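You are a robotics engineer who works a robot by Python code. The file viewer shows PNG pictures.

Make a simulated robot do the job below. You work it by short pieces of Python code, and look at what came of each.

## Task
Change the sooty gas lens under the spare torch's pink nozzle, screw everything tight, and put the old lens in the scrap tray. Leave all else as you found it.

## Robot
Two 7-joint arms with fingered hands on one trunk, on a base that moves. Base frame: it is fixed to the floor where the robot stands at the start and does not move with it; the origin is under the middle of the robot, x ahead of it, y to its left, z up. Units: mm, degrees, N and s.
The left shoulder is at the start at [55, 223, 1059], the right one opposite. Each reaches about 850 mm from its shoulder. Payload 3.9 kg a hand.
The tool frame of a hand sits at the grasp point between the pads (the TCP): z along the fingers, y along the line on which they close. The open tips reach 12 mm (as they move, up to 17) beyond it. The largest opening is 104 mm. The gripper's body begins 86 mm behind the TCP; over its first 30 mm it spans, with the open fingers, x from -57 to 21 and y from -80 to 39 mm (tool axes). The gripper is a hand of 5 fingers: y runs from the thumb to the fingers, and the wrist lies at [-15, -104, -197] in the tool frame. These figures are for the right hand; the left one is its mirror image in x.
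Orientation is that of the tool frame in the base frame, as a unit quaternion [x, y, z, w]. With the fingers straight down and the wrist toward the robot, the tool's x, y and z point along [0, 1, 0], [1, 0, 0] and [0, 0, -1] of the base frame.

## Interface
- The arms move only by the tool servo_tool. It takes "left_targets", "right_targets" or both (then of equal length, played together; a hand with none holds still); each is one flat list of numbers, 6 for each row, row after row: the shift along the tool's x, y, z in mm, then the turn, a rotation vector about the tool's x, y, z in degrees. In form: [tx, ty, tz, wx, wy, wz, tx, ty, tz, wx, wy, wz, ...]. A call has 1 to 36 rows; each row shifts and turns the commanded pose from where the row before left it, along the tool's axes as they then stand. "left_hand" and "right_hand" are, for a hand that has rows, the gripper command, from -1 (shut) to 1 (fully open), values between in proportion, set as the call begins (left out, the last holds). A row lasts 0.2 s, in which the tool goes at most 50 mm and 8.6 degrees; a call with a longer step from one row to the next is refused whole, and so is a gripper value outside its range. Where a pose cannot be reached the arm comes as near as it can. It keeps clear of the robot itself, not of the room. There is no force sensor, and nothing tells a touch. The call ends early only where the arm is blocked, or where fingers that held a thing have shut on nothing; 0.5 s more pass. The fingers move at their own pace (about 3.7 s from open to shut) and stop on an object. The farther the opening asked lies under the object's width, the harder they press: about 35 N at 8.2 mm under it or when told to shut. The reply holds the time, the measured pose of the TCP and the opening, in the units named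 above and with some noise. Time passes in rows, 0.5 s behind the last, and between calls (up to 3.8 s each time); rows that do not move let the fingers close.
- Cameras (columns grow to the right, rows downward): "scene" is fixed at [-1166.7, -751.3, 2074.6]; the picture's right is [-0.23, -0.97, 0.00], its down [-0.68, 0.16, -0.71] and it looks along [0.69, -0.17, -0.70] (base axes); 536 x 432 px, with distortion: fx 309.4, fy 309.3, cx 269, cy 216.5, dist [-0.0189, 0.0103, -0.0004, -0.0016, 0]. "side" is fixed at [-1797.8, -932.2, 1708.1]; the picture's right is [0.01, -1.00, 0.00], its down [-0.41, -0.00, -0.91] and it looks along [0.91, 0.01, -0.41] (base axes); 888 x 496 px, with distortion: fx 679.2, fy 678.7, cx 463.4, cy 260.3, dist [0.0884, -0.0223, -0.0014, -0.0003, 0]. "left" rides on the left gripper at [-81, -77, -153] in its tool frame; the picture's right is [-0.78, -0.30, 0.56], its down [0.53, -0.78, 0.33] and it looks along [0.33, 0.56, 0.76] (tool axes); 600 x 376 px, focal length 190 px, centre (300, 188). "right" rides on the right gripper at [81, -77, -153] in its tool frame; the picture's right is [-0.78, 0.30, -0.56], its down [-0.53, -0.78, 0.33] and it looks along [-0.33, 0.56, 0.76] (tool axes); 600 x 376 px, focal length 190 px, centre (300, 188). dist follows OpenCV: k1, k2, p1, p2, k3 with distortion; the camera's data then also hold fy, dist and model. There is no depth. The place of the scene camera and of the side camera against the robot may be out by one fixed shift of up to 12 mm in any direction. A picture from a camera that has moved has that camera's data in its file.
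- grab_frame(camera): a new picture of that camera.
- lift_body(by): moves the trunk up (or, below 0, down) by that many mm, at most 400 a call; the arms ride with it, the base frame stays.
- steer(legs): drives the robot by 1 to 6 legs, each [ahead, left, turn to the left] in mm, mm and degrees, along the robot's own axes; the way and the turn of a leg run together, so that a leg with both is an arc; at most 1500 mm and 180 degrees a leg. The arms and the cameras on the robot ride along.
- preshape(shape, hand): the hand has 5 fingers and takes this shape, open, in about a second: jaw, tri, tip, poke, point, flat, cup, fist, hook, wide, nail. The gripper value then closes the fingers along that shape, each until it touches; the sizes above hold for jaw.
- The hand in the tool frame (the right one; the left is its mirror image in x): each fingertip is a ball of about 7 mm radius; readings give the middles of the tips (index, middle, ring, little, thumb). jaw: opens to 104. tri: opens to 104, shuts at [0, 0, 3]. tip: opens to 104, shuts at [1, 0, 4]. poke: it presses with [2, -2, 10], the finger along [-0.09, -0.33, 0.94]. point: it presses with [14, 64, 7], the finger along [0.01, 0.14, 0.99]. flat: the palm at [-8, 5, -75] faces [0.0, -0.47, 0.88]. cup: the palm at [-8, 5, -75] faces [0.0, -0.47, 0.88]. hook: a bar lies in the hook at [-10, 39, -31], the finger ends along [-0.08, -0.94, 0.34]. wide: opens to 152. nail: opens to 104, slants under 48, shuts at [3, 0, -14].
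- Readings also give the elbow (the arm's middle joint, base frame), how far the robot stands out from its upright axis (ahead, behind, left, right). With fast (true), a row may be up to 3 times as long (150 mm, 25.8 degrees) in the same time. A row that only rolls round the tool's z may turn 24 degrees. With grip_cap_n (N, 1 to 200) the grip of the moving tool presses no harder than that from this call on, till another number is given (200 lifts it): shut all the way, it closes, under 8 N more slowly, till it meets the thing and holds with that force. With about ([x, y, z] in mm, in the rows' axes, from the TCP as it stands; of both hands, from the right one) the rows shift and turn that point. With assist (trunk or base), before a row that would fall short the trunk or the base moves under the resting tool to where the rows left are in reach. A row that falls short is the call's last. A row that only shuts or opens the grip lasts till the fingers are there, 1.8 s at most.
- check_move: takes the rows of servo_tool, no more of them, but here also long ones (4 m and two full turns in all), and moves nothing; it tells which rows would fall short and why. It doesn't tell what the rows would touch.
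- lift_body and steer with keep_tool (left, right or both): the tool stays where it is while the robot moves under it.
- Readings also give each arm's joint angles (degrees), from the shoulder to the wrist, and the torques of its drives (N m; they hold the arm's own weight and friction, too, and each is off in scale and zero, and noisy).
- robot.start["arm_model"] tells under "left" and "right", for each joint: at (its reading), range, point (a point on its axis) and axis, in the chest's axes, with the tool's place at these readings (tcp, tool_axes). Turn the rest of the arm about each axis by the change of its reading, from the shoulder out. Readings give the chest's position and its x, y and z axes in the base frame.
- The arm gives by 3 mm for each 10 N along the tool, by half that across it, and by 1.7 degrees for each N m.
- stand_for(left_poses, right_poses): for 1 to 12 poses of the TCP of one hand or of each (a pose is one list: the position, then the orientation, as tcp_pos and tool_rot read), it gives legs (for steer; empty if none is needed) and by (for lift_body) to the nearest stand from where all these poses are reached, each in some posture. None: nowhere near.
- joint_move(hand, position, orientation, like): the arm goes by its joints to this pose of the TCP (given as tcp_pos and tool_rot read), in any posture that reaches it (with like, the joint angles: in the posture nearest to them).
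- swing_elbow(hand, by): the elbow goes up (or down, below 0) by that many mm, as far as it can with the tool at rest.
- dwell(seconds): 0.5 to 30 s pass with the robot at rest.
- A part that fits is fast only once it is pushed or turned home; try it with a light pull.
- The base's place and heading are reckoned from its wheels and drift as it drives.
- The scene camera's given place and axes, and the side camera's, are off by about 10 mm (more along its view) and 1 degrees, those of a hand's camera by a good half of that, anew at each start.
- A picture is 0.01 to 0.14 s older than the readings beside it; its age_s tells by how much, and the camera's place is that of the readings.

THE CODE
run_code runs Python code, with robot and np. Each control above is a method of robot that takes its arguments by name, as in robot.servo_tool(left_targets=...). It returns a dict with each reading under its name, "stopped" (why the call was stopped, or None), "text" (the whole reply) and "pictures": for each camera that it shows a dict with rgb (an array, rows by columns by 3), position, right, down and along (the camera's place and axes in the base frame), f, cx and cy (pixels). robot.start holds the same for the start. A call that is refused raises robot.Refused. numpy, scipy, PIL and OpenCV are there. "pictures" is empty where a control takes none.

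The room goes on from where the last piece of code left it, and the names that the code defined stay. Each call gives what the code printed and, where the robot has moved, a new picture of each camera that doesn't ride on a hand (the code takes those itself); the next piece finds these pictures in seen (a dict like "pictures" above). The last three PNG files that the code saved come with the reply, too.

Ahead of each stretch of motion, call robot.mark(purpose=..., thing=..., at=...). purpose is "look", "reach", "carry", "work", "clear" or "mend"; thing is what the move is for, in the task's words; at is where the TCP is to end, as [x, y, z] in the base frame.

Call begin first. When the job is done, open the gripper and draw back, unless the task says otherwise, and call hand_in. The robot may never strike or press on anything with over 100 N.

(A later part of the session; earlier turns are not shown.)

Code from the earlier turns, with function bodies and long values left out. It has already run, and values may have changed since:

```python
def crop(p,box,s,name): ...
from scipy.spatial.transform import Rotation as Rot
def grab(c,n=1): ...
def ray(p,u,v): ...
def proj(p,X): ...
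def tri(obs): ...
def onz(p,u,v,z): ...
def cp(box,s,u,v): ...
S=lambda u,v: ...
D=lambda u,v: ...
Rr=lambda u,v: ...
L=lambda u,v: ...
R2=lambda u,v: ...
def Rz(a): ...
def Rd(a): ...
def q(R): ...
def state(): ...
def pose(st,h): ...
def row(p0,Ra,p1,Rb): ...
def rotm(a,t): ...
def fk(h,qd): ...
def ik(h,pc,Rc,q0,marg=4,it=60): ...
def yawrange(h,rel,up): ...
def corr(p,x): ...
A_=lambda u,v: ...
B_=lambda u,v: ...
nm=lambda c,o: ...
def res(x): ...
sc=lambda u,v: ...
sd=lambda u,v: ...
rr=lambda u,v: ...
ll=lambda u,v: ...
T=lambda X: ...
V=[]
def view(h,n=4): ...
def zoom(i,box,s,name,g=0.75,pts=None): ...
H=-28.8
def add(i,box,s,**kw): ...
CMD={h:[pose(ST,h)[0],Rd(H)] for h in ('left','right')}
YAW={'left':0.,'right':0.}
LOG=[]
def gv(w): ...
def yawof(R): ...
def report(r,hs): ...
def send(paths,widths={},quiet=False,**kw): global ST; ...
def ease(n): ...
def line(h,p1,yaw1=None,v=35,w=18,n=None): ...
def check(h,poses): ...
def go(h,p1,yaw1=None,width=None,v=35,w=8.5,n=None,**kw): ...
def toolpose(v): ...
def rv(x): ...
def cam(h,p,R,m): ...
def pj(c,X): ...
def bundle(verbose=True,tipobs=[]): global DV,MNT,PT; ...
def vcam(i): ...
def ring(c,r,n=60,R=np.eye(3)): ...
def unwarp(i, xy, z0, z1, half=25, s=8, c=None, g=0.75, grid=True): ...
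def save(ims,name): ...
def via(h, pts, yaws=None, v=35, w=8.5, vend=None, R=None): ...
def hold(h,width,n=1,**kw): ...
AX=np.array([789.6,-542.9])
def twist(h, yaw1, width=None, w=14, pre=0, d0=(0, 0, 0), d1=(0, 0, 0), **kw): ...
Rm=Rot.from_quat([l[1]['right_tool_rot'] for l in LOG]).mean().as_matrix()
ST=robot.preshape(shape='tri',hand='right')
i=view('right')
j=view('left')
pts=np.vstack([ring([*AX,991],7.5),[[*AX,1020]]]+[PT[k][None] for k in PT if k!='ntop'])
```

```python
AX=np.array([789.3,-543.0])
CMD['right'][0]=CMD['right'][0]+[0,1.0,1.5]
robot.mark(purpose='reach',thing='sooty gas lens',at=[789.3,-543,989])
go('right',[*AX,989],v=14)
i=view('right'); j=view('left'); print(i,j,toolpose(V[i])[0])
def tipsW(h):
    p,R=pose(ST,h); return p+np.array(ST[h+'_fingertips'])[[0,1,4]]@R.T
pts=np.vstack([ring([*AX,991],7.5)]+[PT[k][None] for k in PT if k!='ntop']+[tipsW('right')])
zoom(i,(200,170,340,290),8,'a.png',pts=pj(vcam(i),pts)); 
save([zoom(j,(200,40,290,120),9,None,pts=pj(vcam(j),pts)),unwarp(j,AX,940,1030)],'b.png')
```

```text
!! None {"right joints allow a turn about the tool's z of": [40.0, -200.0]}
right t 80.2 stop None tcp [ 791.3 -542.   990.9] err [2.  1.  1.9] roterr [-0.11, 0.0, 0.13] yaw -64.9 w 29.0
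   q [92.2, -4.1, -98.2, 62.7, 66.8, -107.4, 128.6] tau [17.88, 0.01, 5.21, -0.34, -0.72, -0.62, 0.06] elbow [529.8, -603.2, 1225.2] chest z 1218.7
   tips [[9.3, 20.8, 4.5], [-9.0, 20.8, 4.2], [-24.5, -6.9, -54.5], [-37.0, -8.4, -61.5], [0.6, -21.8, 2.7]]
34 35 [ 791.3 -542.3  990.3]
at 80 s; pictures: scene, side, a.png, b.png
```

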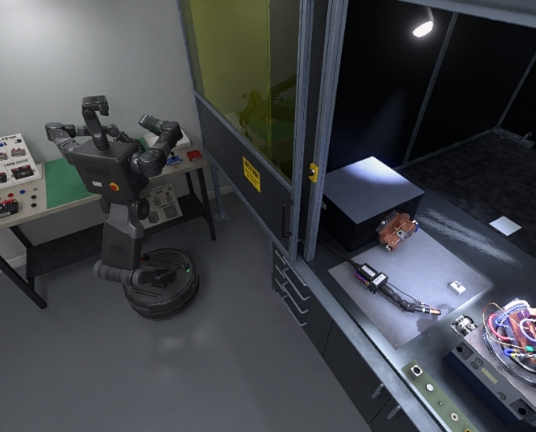

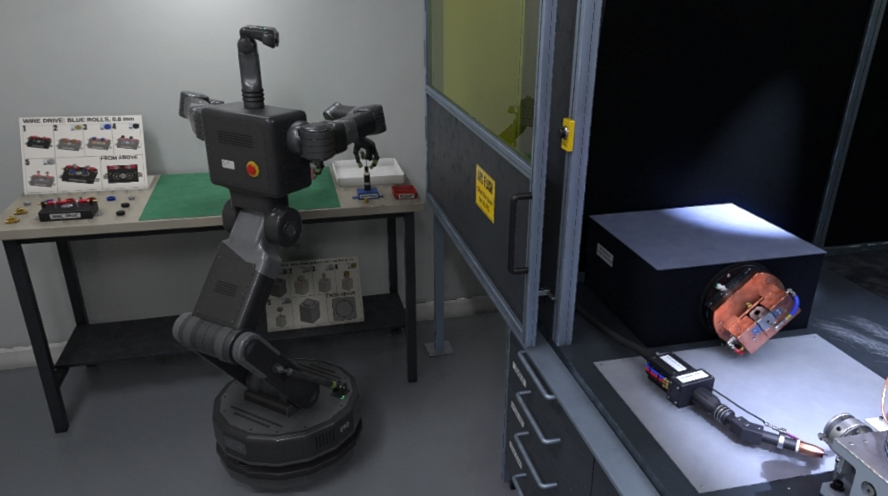

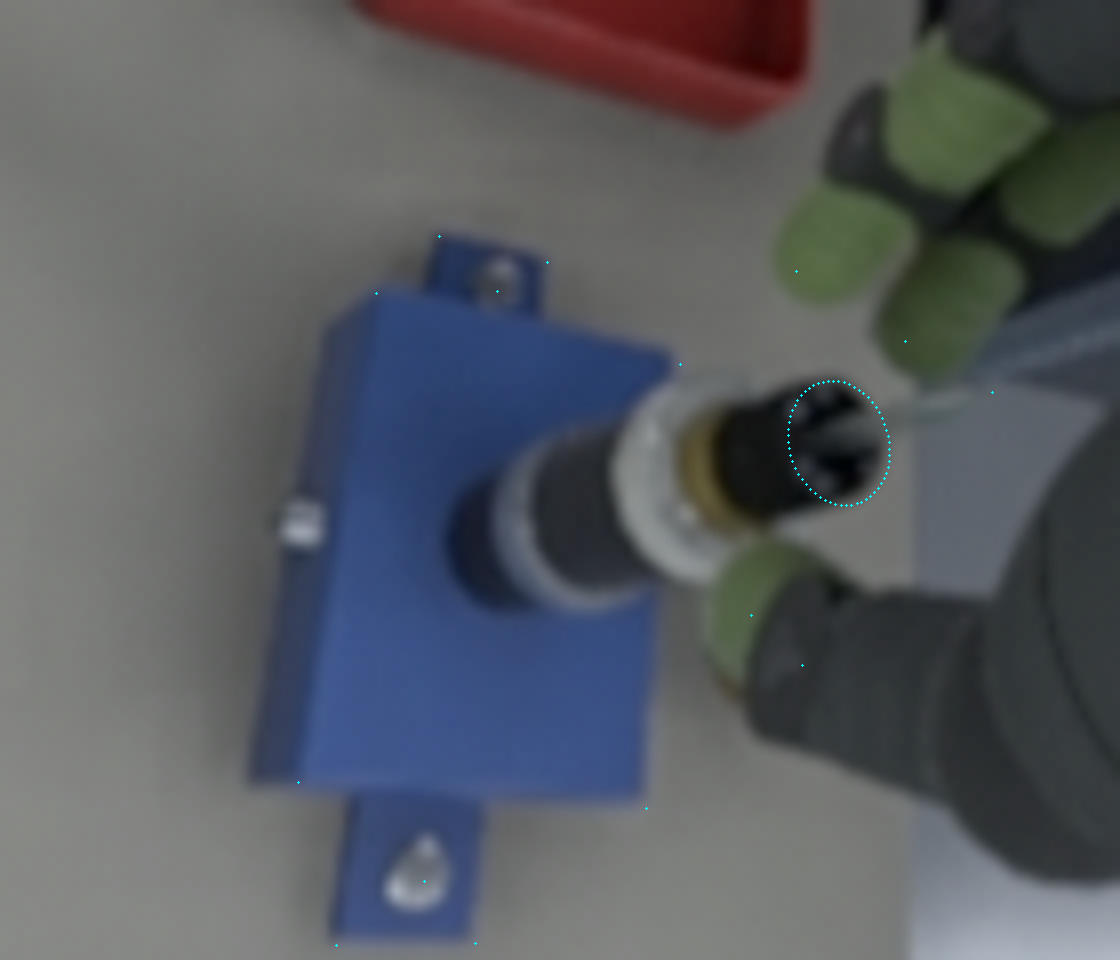

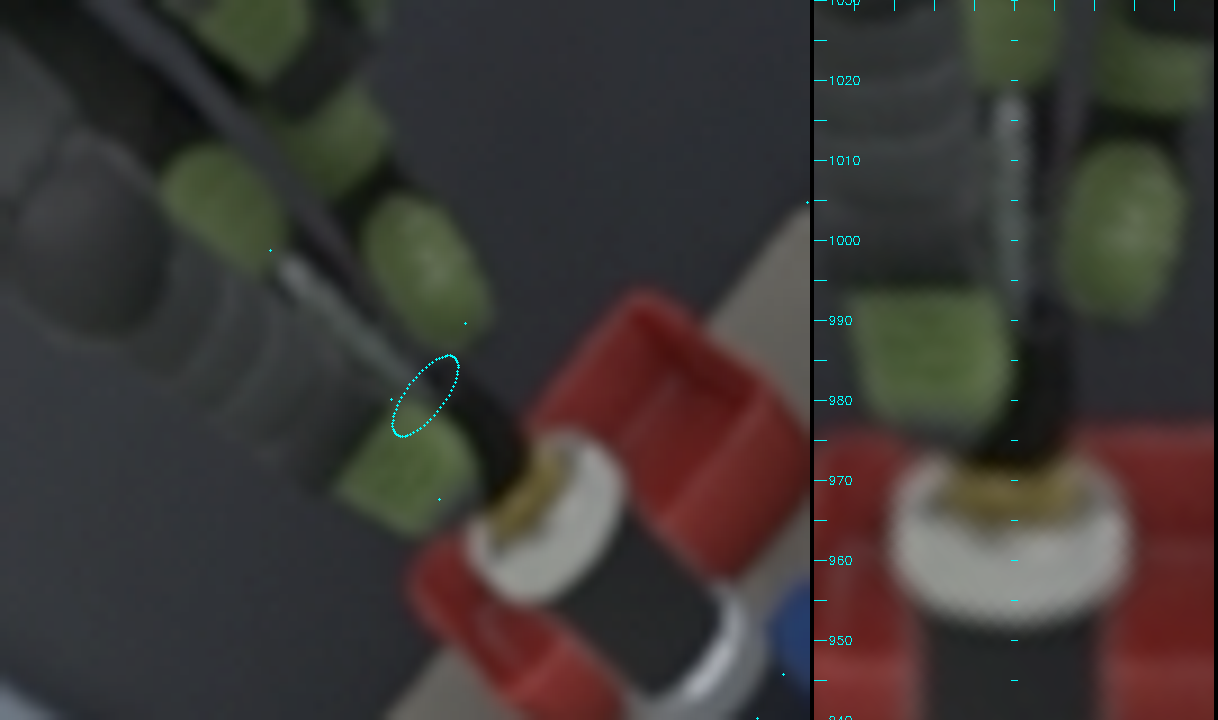

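```python
add(34,(200,170),8,scrL=(418,876),scrR=(497,286),eLB=(329,941),eLF=(472,941),eRB=(437,231),eRF=(549,255),bBL=(296,785),bBR=(378,288),bFR=(674,355),bFL=(642,803))
CMD['right'][0]=CMD['right'][0]+[1.3,0.6,1.0]
go('right',[*AX,985.5],n=2,width=22)
robot.mark(purpose='work',thing='sooty gas lens',at=[789.3,-543,985.5])
hold('right',0,2,grip_cap_n=25)
i=view('right'); j=view('left'); print(i,j,toolpose(V[i])[0])
pts=np.vstack([ring([*AX,991],7.5)]+[PT[k][None] for k in PT if k!='ntop']+[tipsW('right')])
save([zoom(i,(265,190,335,260),10,None,pts=pj(vcam(i),pts)),unwarp(j,AX,940,1030)],'b.png')
```

```text
!! None {"right joints allow a turn about the tool's z of": [40.0, -200.0]}
right t 81.0 stop None tcp [ 788.6 -540.9  984.7] err [-0.7  2.1 -0.8] roterr [0.0, 0.11, 0.25] yaw -64.8 w 20.2
   q [91.7, -3.9, -98.4, 63.3, 66.5, -107.1, 129.0] tau [17.54, 2.21, 4.34, -0.66, -1.01, -0.75, 0.13] elbow [529.6, -603.5, 1221.3] chest z 1217.2
   tips [[7.4, 12.7, 3.5], [-9.3, 12.0, 1.4], [-25.1, -6.7, -57.5], [-36.4, -8.2, -63.6], [1.0, -11.7, 0.4]]
!! None {"right joints allow a turn about the tool's z of": [40.0, -200.0]}
right t 82.8 stop None tcp [ 789.5 -543.   985.1] err [ 0.2  0.  -0.4] roterr [-0.12, -0.11, 0.25] yaw -64.8 w 9.3
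   q [91.7, -3.8, -98.4, 63.3, 66.4, -107.1, 129.1] tau [17.22, 1.49, 4.4, -0.4, -0.44, -1.5, 0.0] elbow [529.6, -603.5, 1221.3] chest z 1217.6
   tips [[10.0, 7.1, 3.1], [-9.9, 10.3, 2.0], [-25.4, -6.2, -63.1], [-36.2, -6.8, -67.7], [-1.7, -11.1, 2.2]]
36 37 [ 789.9 -542.3  985.2]
at 83 s; pictures: scene, side, b.png
```

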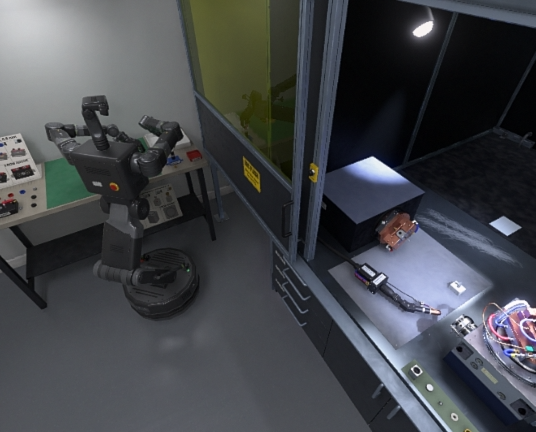

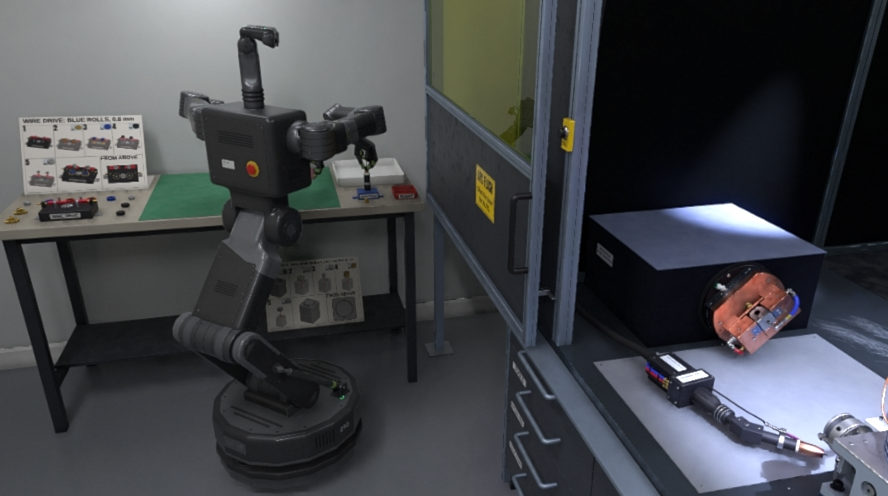

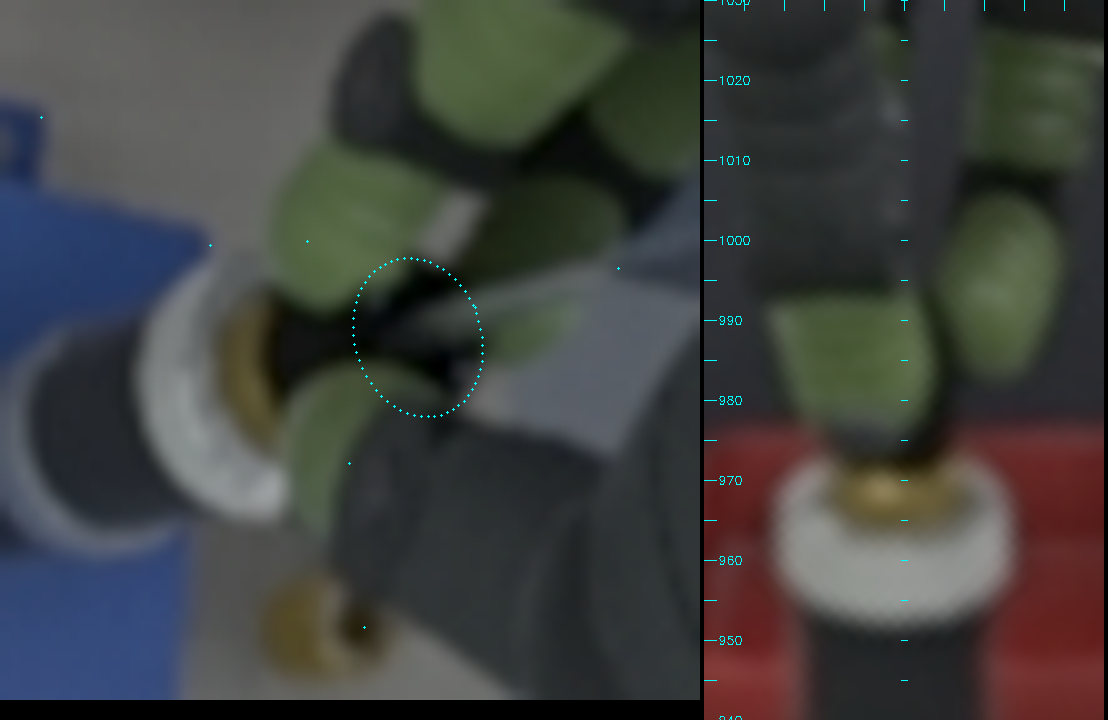

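```python
twist('right',120,w=12,d1=(0,0,1.0))
i=view('right'); j=view('left'); print(i,j,toolpose(V[i])[0])
pts=np.vstack([ring([*AX,991],7.5)]+[PT[k][None] for k in PT if k!='ntop']+[tipsW('right')])
zoom(i,(200,170,340,290),8,'a.png',pts=pj(vcam(i),pts)); 
save([unwarp(j_,AX,940,1030) for j_ in (33,j)],'b.png')
```

```text
!! None {"right joints allow a turn about the tool's z of": [220.0, -10.0]}
right t 86.8 stop None tcp [ 786.1 -539.8  986.8] err [-3.2  3.2  0.3] roterr [0.34, -0.11, 0.4] yaw 120.4 w 0.2
   q [85.2, 6.7, -83.6, 42.3, 119.4, -86.8, -86.3] tau [21.44, 2.81, 5.59, -1.03, -0.36, 0.99, -0.21] elbow [500.1, -658.7, 1191.1] chest z 1218.3
   tips [[11.3, 8.5, 5.7], [-12.0, 4.3, 2.2], [-24.4, -4.1, -66.1], [-36.5, -6.3, -70.6], [11.5, 2.5, -0.6]]
38 39 [ 786.  -539.4  986.8]
at 87 s; pictures: scene, side, a.png, b.png
```

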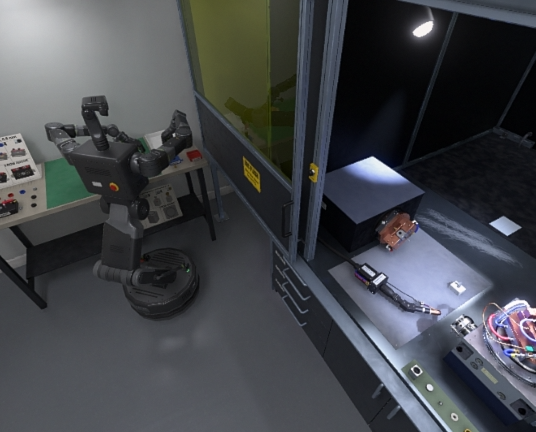

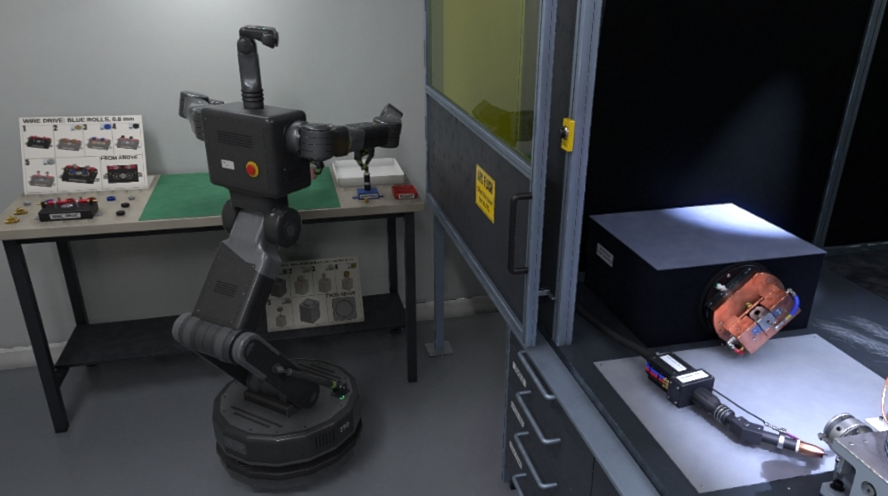

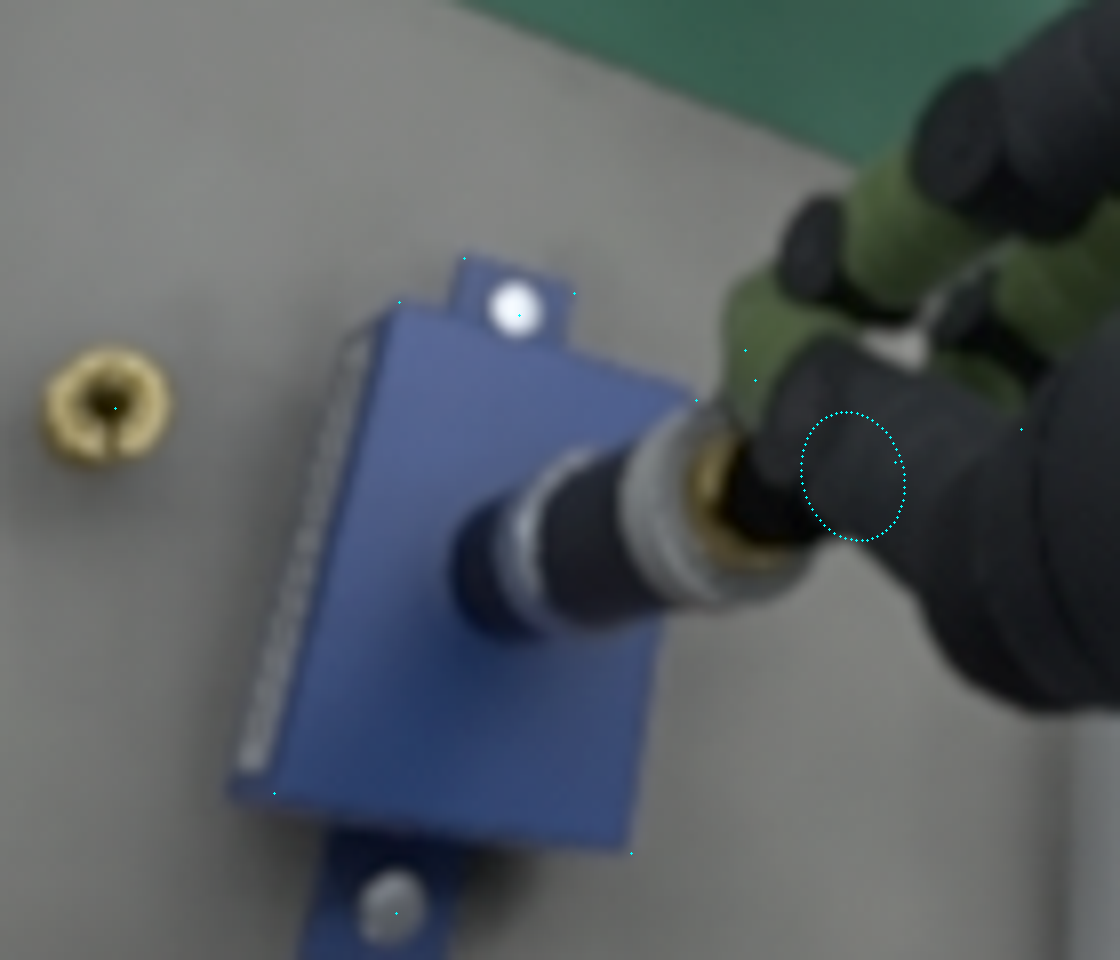

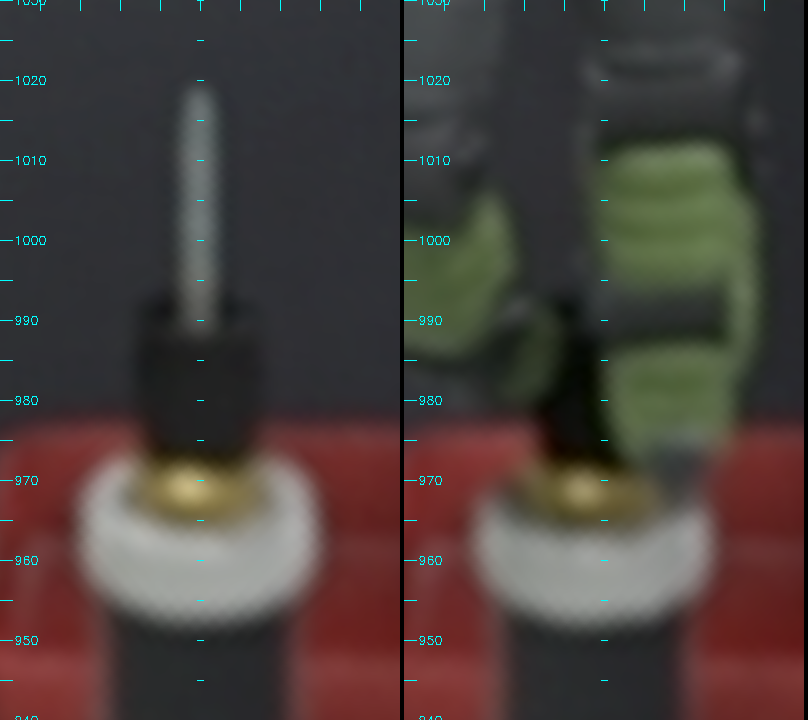

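```python
add(38,(200,170),8,scrL=(515,309),scrR=(392,908),eLF=(461,251),eLB=(576,283),bFL=(396,299),bBR=(629,852),bFR=(270,791),lens=(109,402))
robot.mark(purpose='mend',thing='sooty gas lens',at=[789.3,-543,986.5])
hold('right',32,1)
a=view('right',8); b=view('left',8)
twist('right',-65,w=20)
i=view('right',8); j=view('left',8); print(a,b,i,j,toolpose(V[a])[0],toolpose(V[i])[0])
save([zoom(i_,(272,200,332,255),9,None,g=.5) for i_ in (34,a,i)],'a.png')
save([unwarp(j_,AX,940,1030,g=.5) for j_ in (33,35,b,j)],'b.png')
```

```text
!! None {"right joints allow a turn about the tool's z of": [220.0, -10.0]}
right t 88.1 stop None tcp [ 788.5 -543.7  988.2] err [-0.8 -0.7  1.7] roterr [0.12, -0.23, 0.06] yaw 120.1 w 33.3
   q [85.4, 6.8, -83.6, 42.1, 119.2, -86.7, -86.5] tau [18.95, -0.29, 4.87, 0.95, 0.69, -0.12, 0.02] elbow [502.3, -659.9, 1187.3] chest z 1218.5
   tips [[9.0, 23.5, 3.6], [-9.6, 23.1, 4.1], [-24.6, -7.1, -54.4], [-37.6, -7.6, -62.1], [-0.4, -23.7, 2.3]]
!! None {"right joints allow a turn about the tool's z of": [40.0, -200.0]}
right t 91.0 stop None tcp [ 788.  -543.9  987.1] err [-1.3 -0.9  0.6] roterr [-0.0, -0.11, -0.21] yaw -65.2 w 33.3
   q [89.7, -3.4, -95.0, 63.4, 62.9, -109.3, 128.4] tau [17.22, -0.21, 5.09, 0.05, -0.61, -0.59, 0.03] elbow [527.8, -608.6, 1209.0] chest z 1218.4
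   tips [[9.0, 23.5, 3.6], [-9.6, 23.1, 4.1], [-24.6, -7.1, -54.4], [-36.4, -7.9, -62.1], [-0.4, -23.7, 2.3]]
40 41 42 43 [ 788.1 -543.   987.8] [ 789.  -543.9  986.1]
at 91 s; pictures: scene, side, a.png, b.png
```

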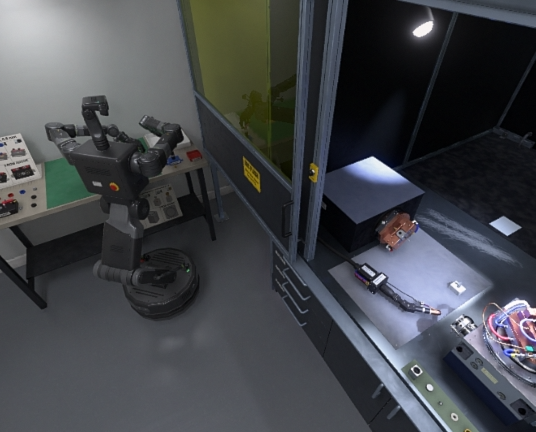

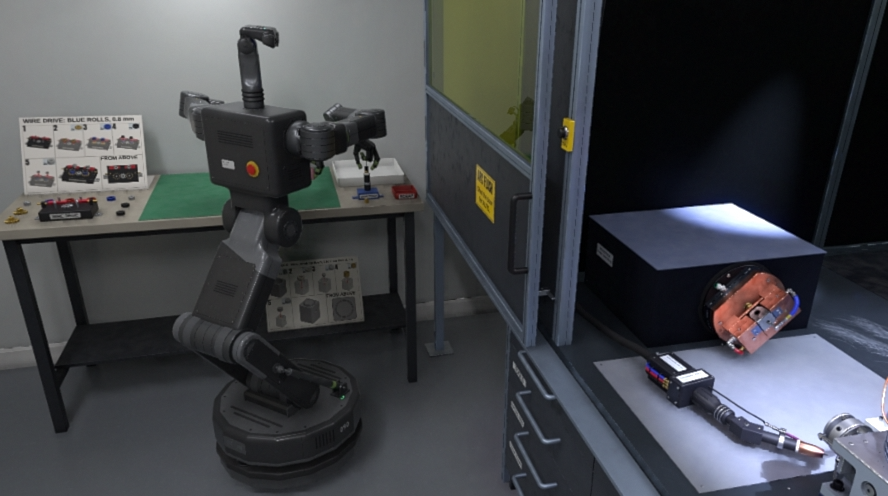

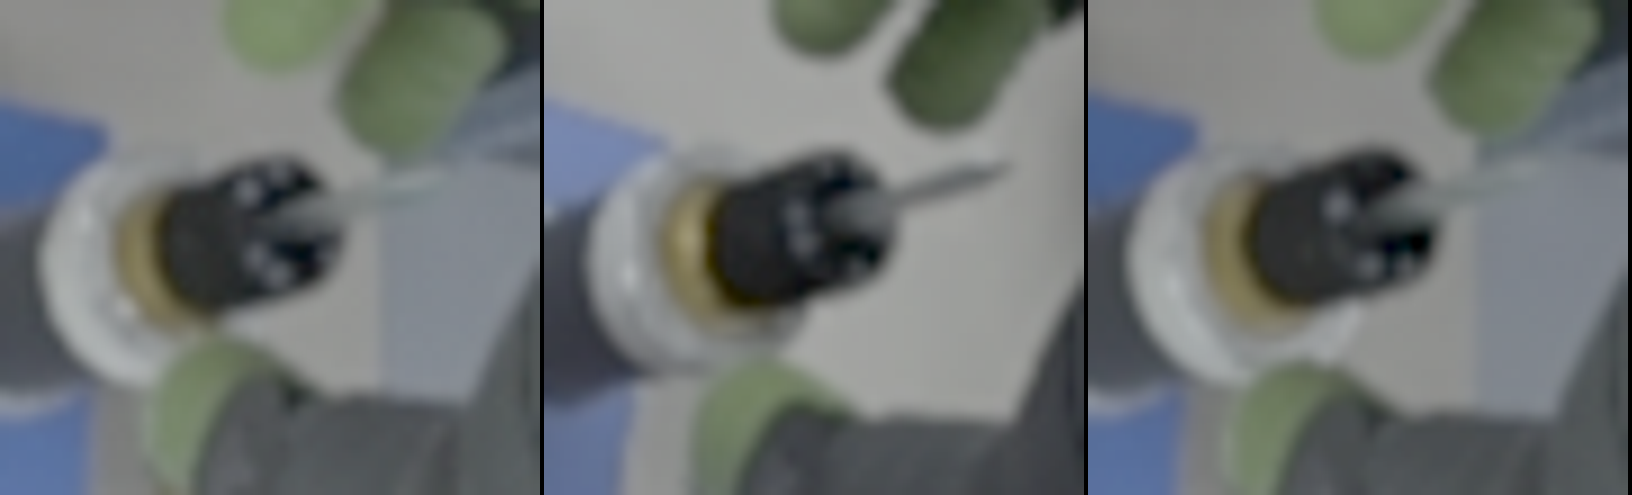

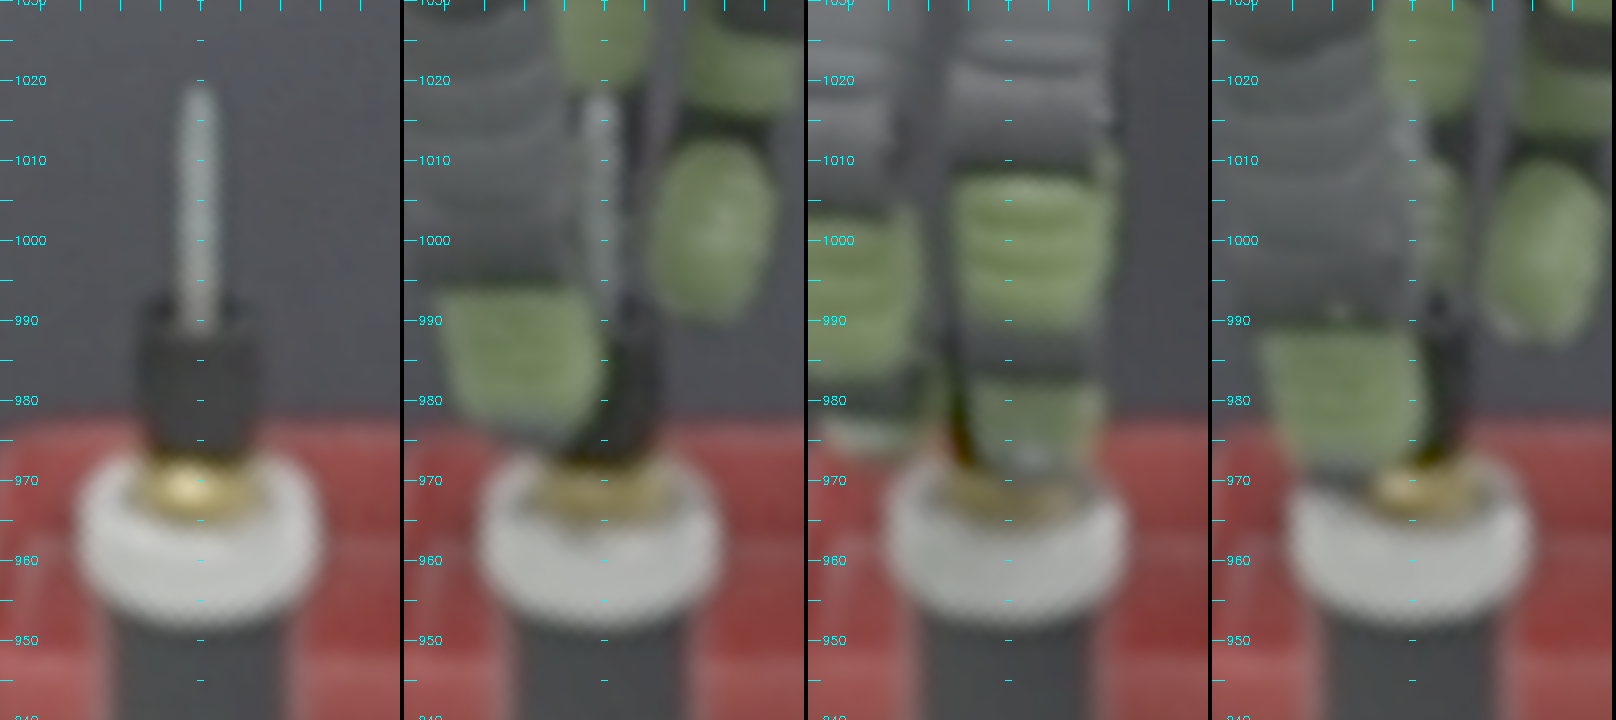

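```python
robot.mark(purpose='work',thing='sooty gas lens',at=[789.3,-543,986.5])
send({'right':[(CMD['right'][0]+[0.6,0.6,0],CMD['right'][1])]*2},{'right':0},grip_cap_n=14)
a=view('right')
twist('right',-40,w=7)
i=view('right'); print(a,i,toolpose(V[a])[0],toolpose(V[i])[0])
save([zoom(i_,(272,195,332,255),9,None,g=.5) for i_ in (36,a,i)],'a.png')
```

```text
!! None {"right joints allow a turn about the tool's z of": [40.0, -200.0]}
right t 93.2 stop None tcp [ 789.8 -541.8  985.1] err [-0.1  0.6 -1.4] roterr [0.11, -0.0, 0.13] yaw -64.9 w 7.8
   q [89.7, -3.8, -95.0, 62.8, 62.8, -109.1, 127.9] tau [17.22, 0.33, 5.14, 0.27, -0.54, -0.68, 0.07] elbow [530.7, -609.0, 1209.0] chest z 1218.4
   tips [[9.1, 9.4, 3.6], [-8.7, 10.1, 3.9], [-24.9, -8.8, -61.2], [-35.9, -8.1, -66.8], [0.4, -13.1, 3.6]]
!! None {"right joints allow a turn about the tool's z of": [60.0, -170.0]}
right t 94.9 stop None tcp [ 789.3 -542.8  987.8] err [-0.6 -0.4  1.3] roterr [-0.27, 0.18, 0.36] yaw -39.6 w 6.4
   q [91.9, 4.3, -97.5, 78.5, 58.6, -98.3, 113.2] tau [18.28, 1.07, 6.27, 0.26, -0.85, -0.68, -0.02] elbow [509.5, -649.8, 1222.1] chest z 1218.4
   tips [[9.2, 9.4, 3.7], [-8.7, 10.1, 3.9], [-24.7, -3.9, -65.7], [-37.4, -6.0, -70.8], [1.2, -11.7, 3.6]]
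44 45 [ 790.9 -541.7  984.6] [ 789.2 -542.2  986.7]
at 95 s; pictures: scene, side, a.png
```

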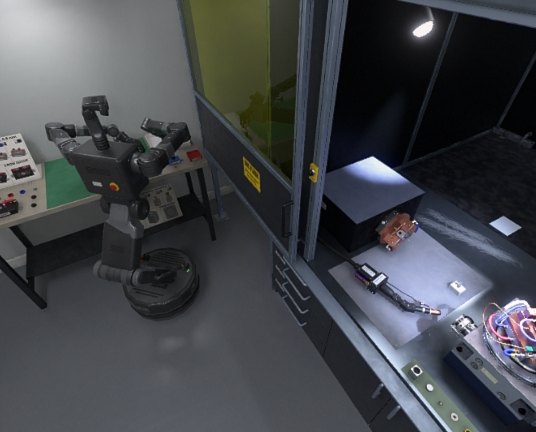

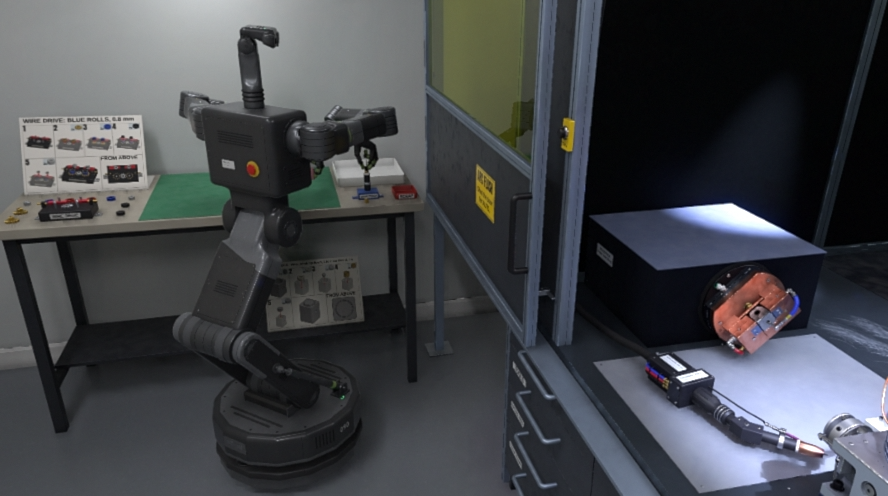

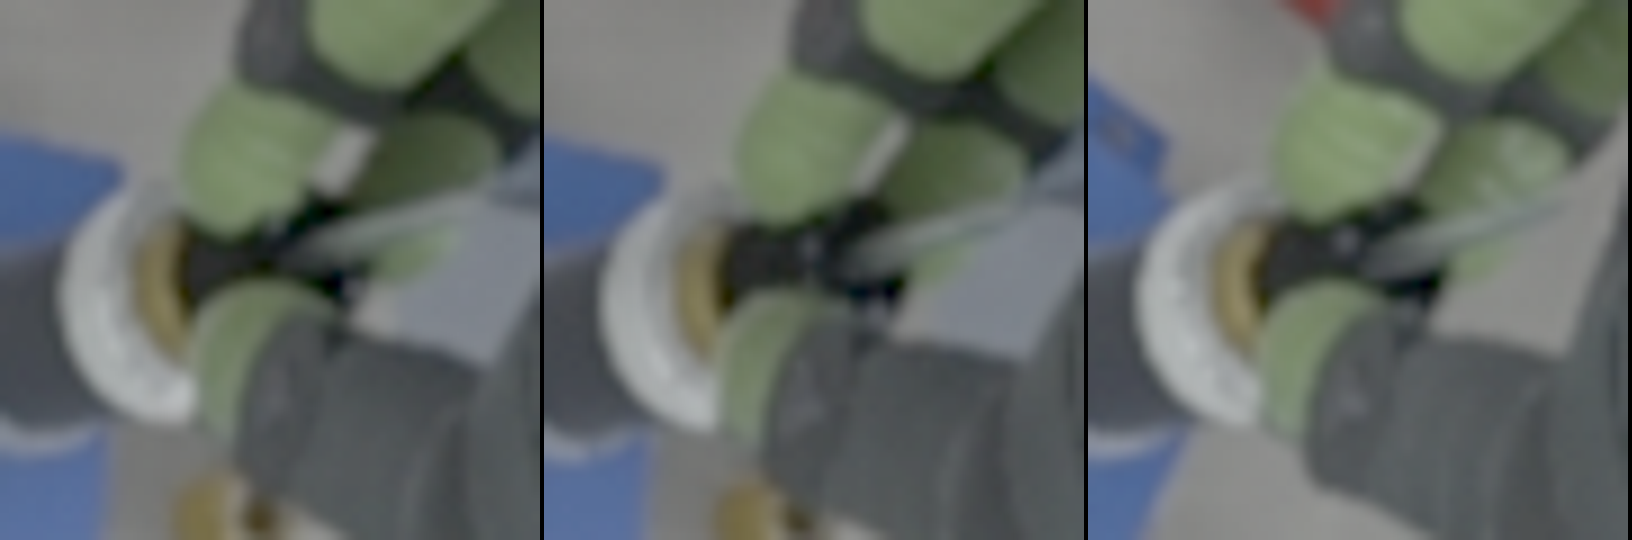

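```python
twist('right',30,w=12)
i=view('right'); print(i,toolpose(V[i])[0])
save([zoom(i_,(272,195,332,255),9,None,g=.5) for i_ in (44,45,i)],'a.png')
```

```text
!! None {"right joints allow a turn about the tool's z of": [130.0, -100.0]}
right t 96.9 stop None tcp [ 788.8 -542.5  987.3] err [-1.1 -0.1  0.8] roterr [-0.24, -0.08, 0.26] yaw 30.3 w 7.6
   q [92.6, 23.6, -98.6, 92.1, 64.2, -54.6, 48.4] tau [17.11, 1.64, 7.08, -0.75, -0.96, 0.26, 0.06] elbow [441.6, -732.4, 1221.8] chest z 1217.9
   tips [[8.6, 8.8, 3.1], [-8.7, 10.1, 3.9], [-24.7, -3.9, -65.7], [-37.4, -6.0, -70.8], [0.1, -12.3, 3.0]]
46 [ 789.  -541.9  986.5]
at 97 s; pictures: scene, side, a.png
```

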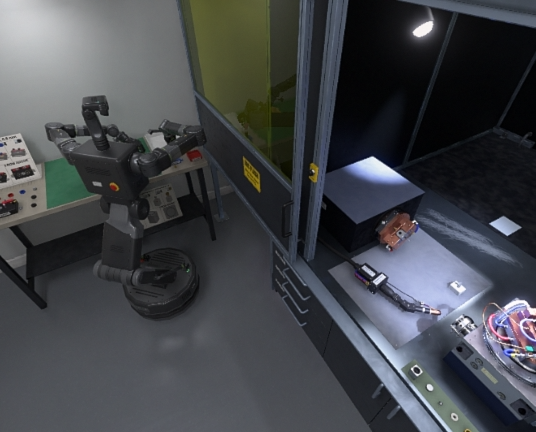

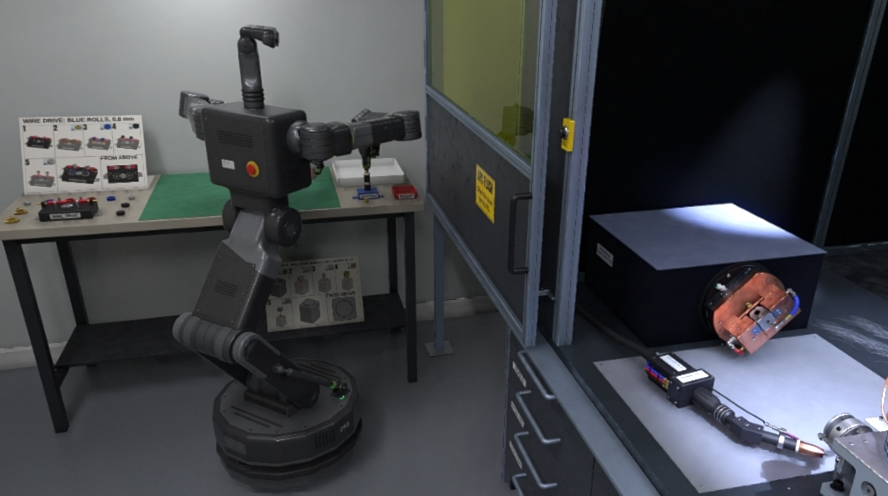

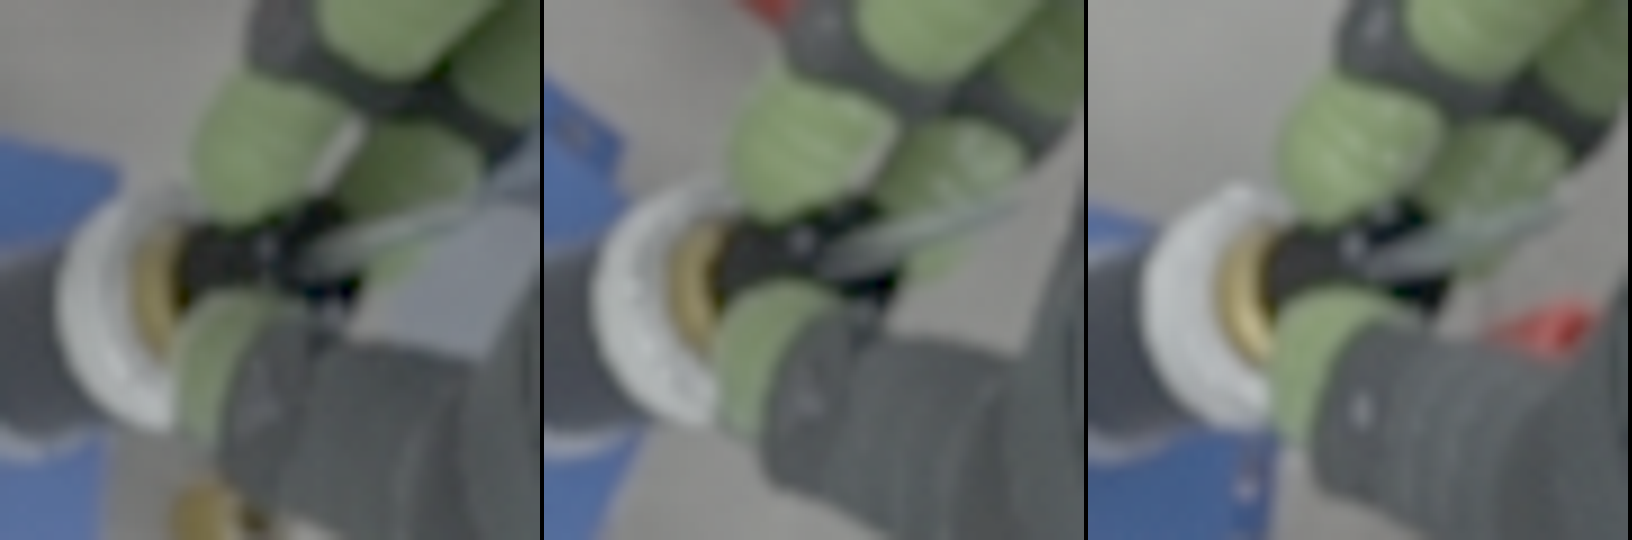

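```python
twist('right',120,w=14,d1=(0,0,3))
i=view('right'); j=view('left'); print(i,j,toolpose(V[i])[0])
save([zoom(i_,(272,195,332,255),9,None,g=.5) for i_ in (46,i)]+[unwarp(j,AX,950,1020,g=.5)],'a.png')
```

```text
!! None {"right joints allow a turn about the tool's z of": [220.0, -10.0]}
right t 99.2 stop None tcp [ 787.6 -544.7  987.8] err [-2.3 -2.3 -1.7] roterr [0.12, -0.23, -0.05] yaw 119.9 w 7.4
   q [84.0, 6.8, -79.8, 42.7, 115.4, -87.8, -85.2] tau [22.78, -1.43, 6.98, 2.6, 1.57, 0.33, 0.14] elbow [501.4, -662.7, 1183.4] chest z 1218.1
   tips [[10.1, 8.3, 4.0], [-8.7, 10.1, 3.9], [-24.7, -3.9, -65.7], [-37.4, -6.0, -70.8], [-0.1, -11.8, 2.7]]
47 48 [ 787.9 -544.   987.3]
at 99 s; pictures: scene, side, a.png
```

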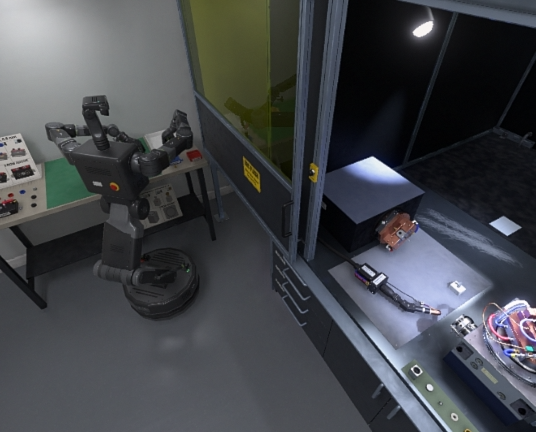

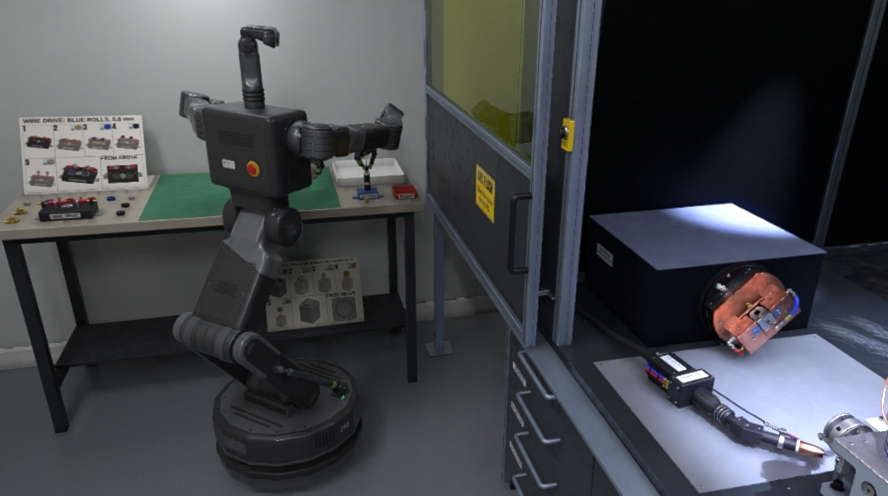

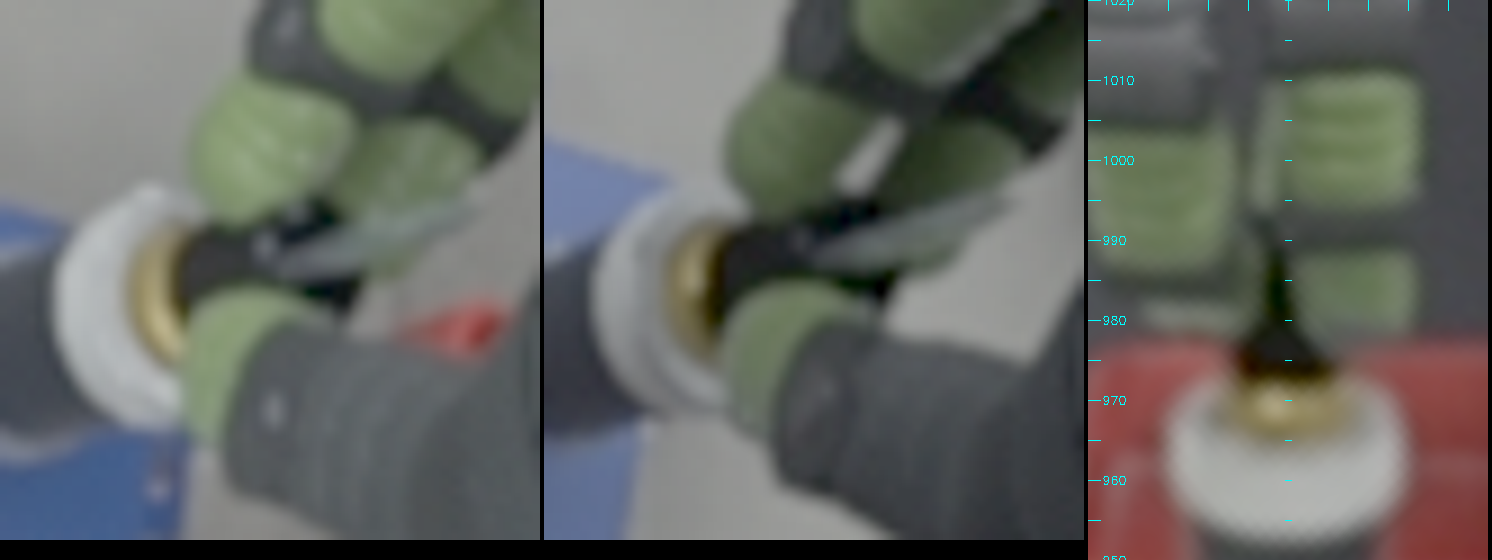

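```python
def unscrew(dz=-2.6,lat=(0,0)):
    twist('right',-65,width=31,w=20,pre=1,d0=(*lat,dz),quiet=True)
    a=view('right'); b=view('left')
    twist('right',120,width=0,w=15,pre=1,d1=(0,0,3.2))
    i=view('right'); j=view('left'); print(a,toolpose(V[a])[0],i,toolpose(V[i])[0])
    save([zoom(i_,(272,195,332,255),8,None,g=.5) for i_ in (a,i)]+[unwarp(j_,AX,950,1010,g=.5,half=20) for j_ in (b,j)],'a.png')
unscrew()
```

```text
!! None {"right joints allow a turn about the tool's z of": [40.0, -200.0]}
!! None {"right joints allow a turn about the tool's z of": [220.0, -10.0]}
right t 108.0 stop None tcp [ 789.8 -543.2  987.9] err [-0.1 -0.8 -2.2] roterr [0.58, -0.34, -0.17] yaw 119.8 w 6.6
   q [84.4, 7.0, -80.8, 42.5, 116.8, -87.2, -85.7] tau [21.88, -1.3, 6.24, 1.59, 1.21, 0.45, 0.0] elbow [500.9, -661.0, 1182.0] chest z 1217.2
   tips [[7.7, 9.6, 4.1], [-7.8, 9.4, 4.2], [-24.5, -5.8, -64.7], [-37.0, -5.7, -70.0], [1.0, -13.7, 2.2]]
49 [ 789.7 -542.7  987. ] 51 [ 789.8 -543.1  987.4]
at 108 s; pictures: scene, side, a.png
```

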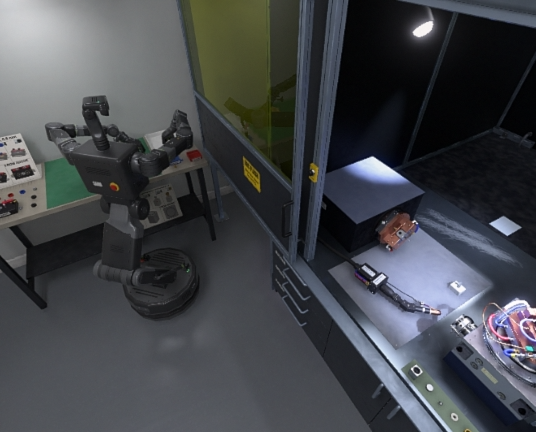

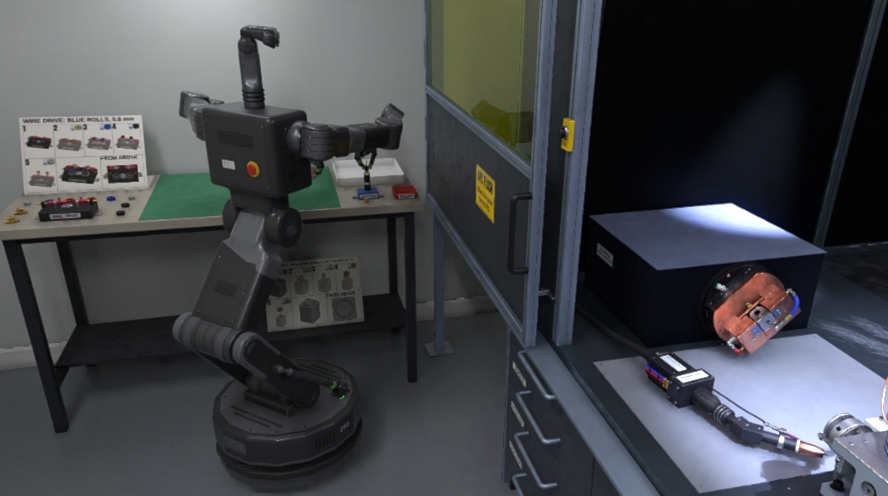

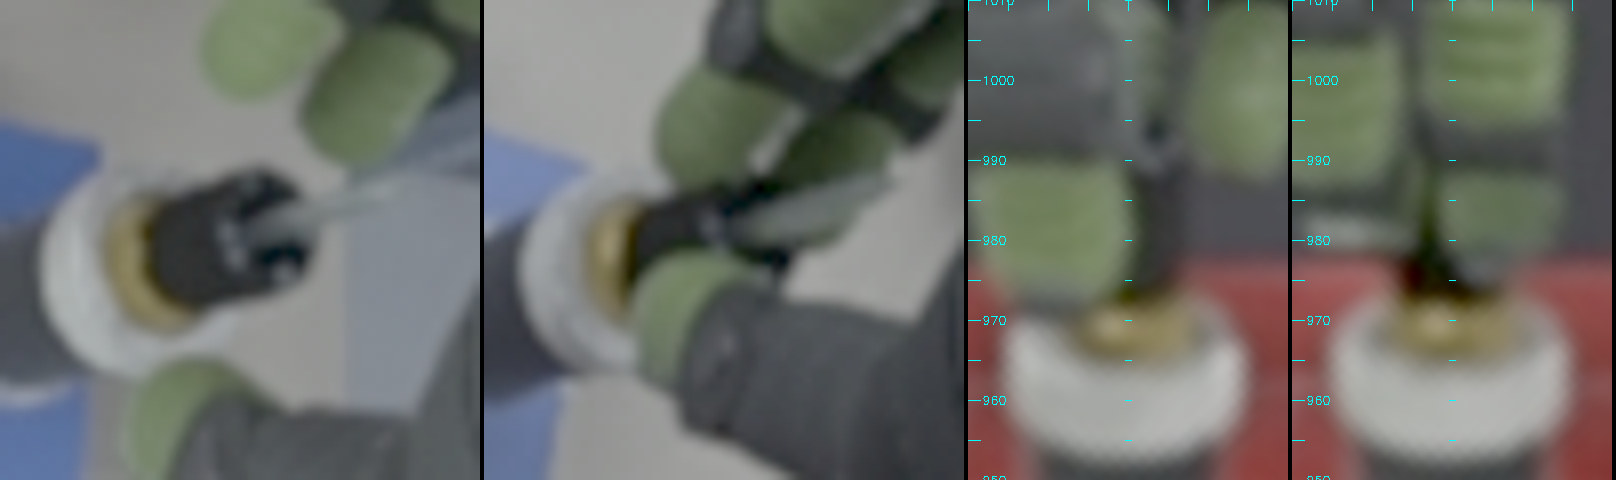

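```python
unscrew()
```

```text
!! None {"right joints allow a turn about the tool's z of": [40.0, -200.0]}
!! None {"right joints allow a turn about the tool's z of": [220.0, -10.0]}
right t 116.8 stop None tcp [ 788.3 -542.9  988.7] err [-1.6 -0.5 -2. ] roterr [0.34, 0.12, -0.05] yaw 119.9 w 6.2
   q [84.5, 6.4, -80.8, 41.6, 116.7, -87.9, -85.7] tau [21.07, -1.43, 6.04, 2.01, 1.22, 0.5, -0.02] elbow [502.6, -657.7, 1187.0] chest z 1218.7
   tips [[9.8, 6.9, 2.9], [-9.0, 8.1, 3.7], [-25.1, -4.2, -65.5], [-37.2, -5.9, -71.1], [-0.4, -13.2, 3.4]]
53 [ 789.5 -543.2  987.3] 55 [ 788.6 -542.8  988.5]
at 117 s; pictures: scene, side, a.png
```

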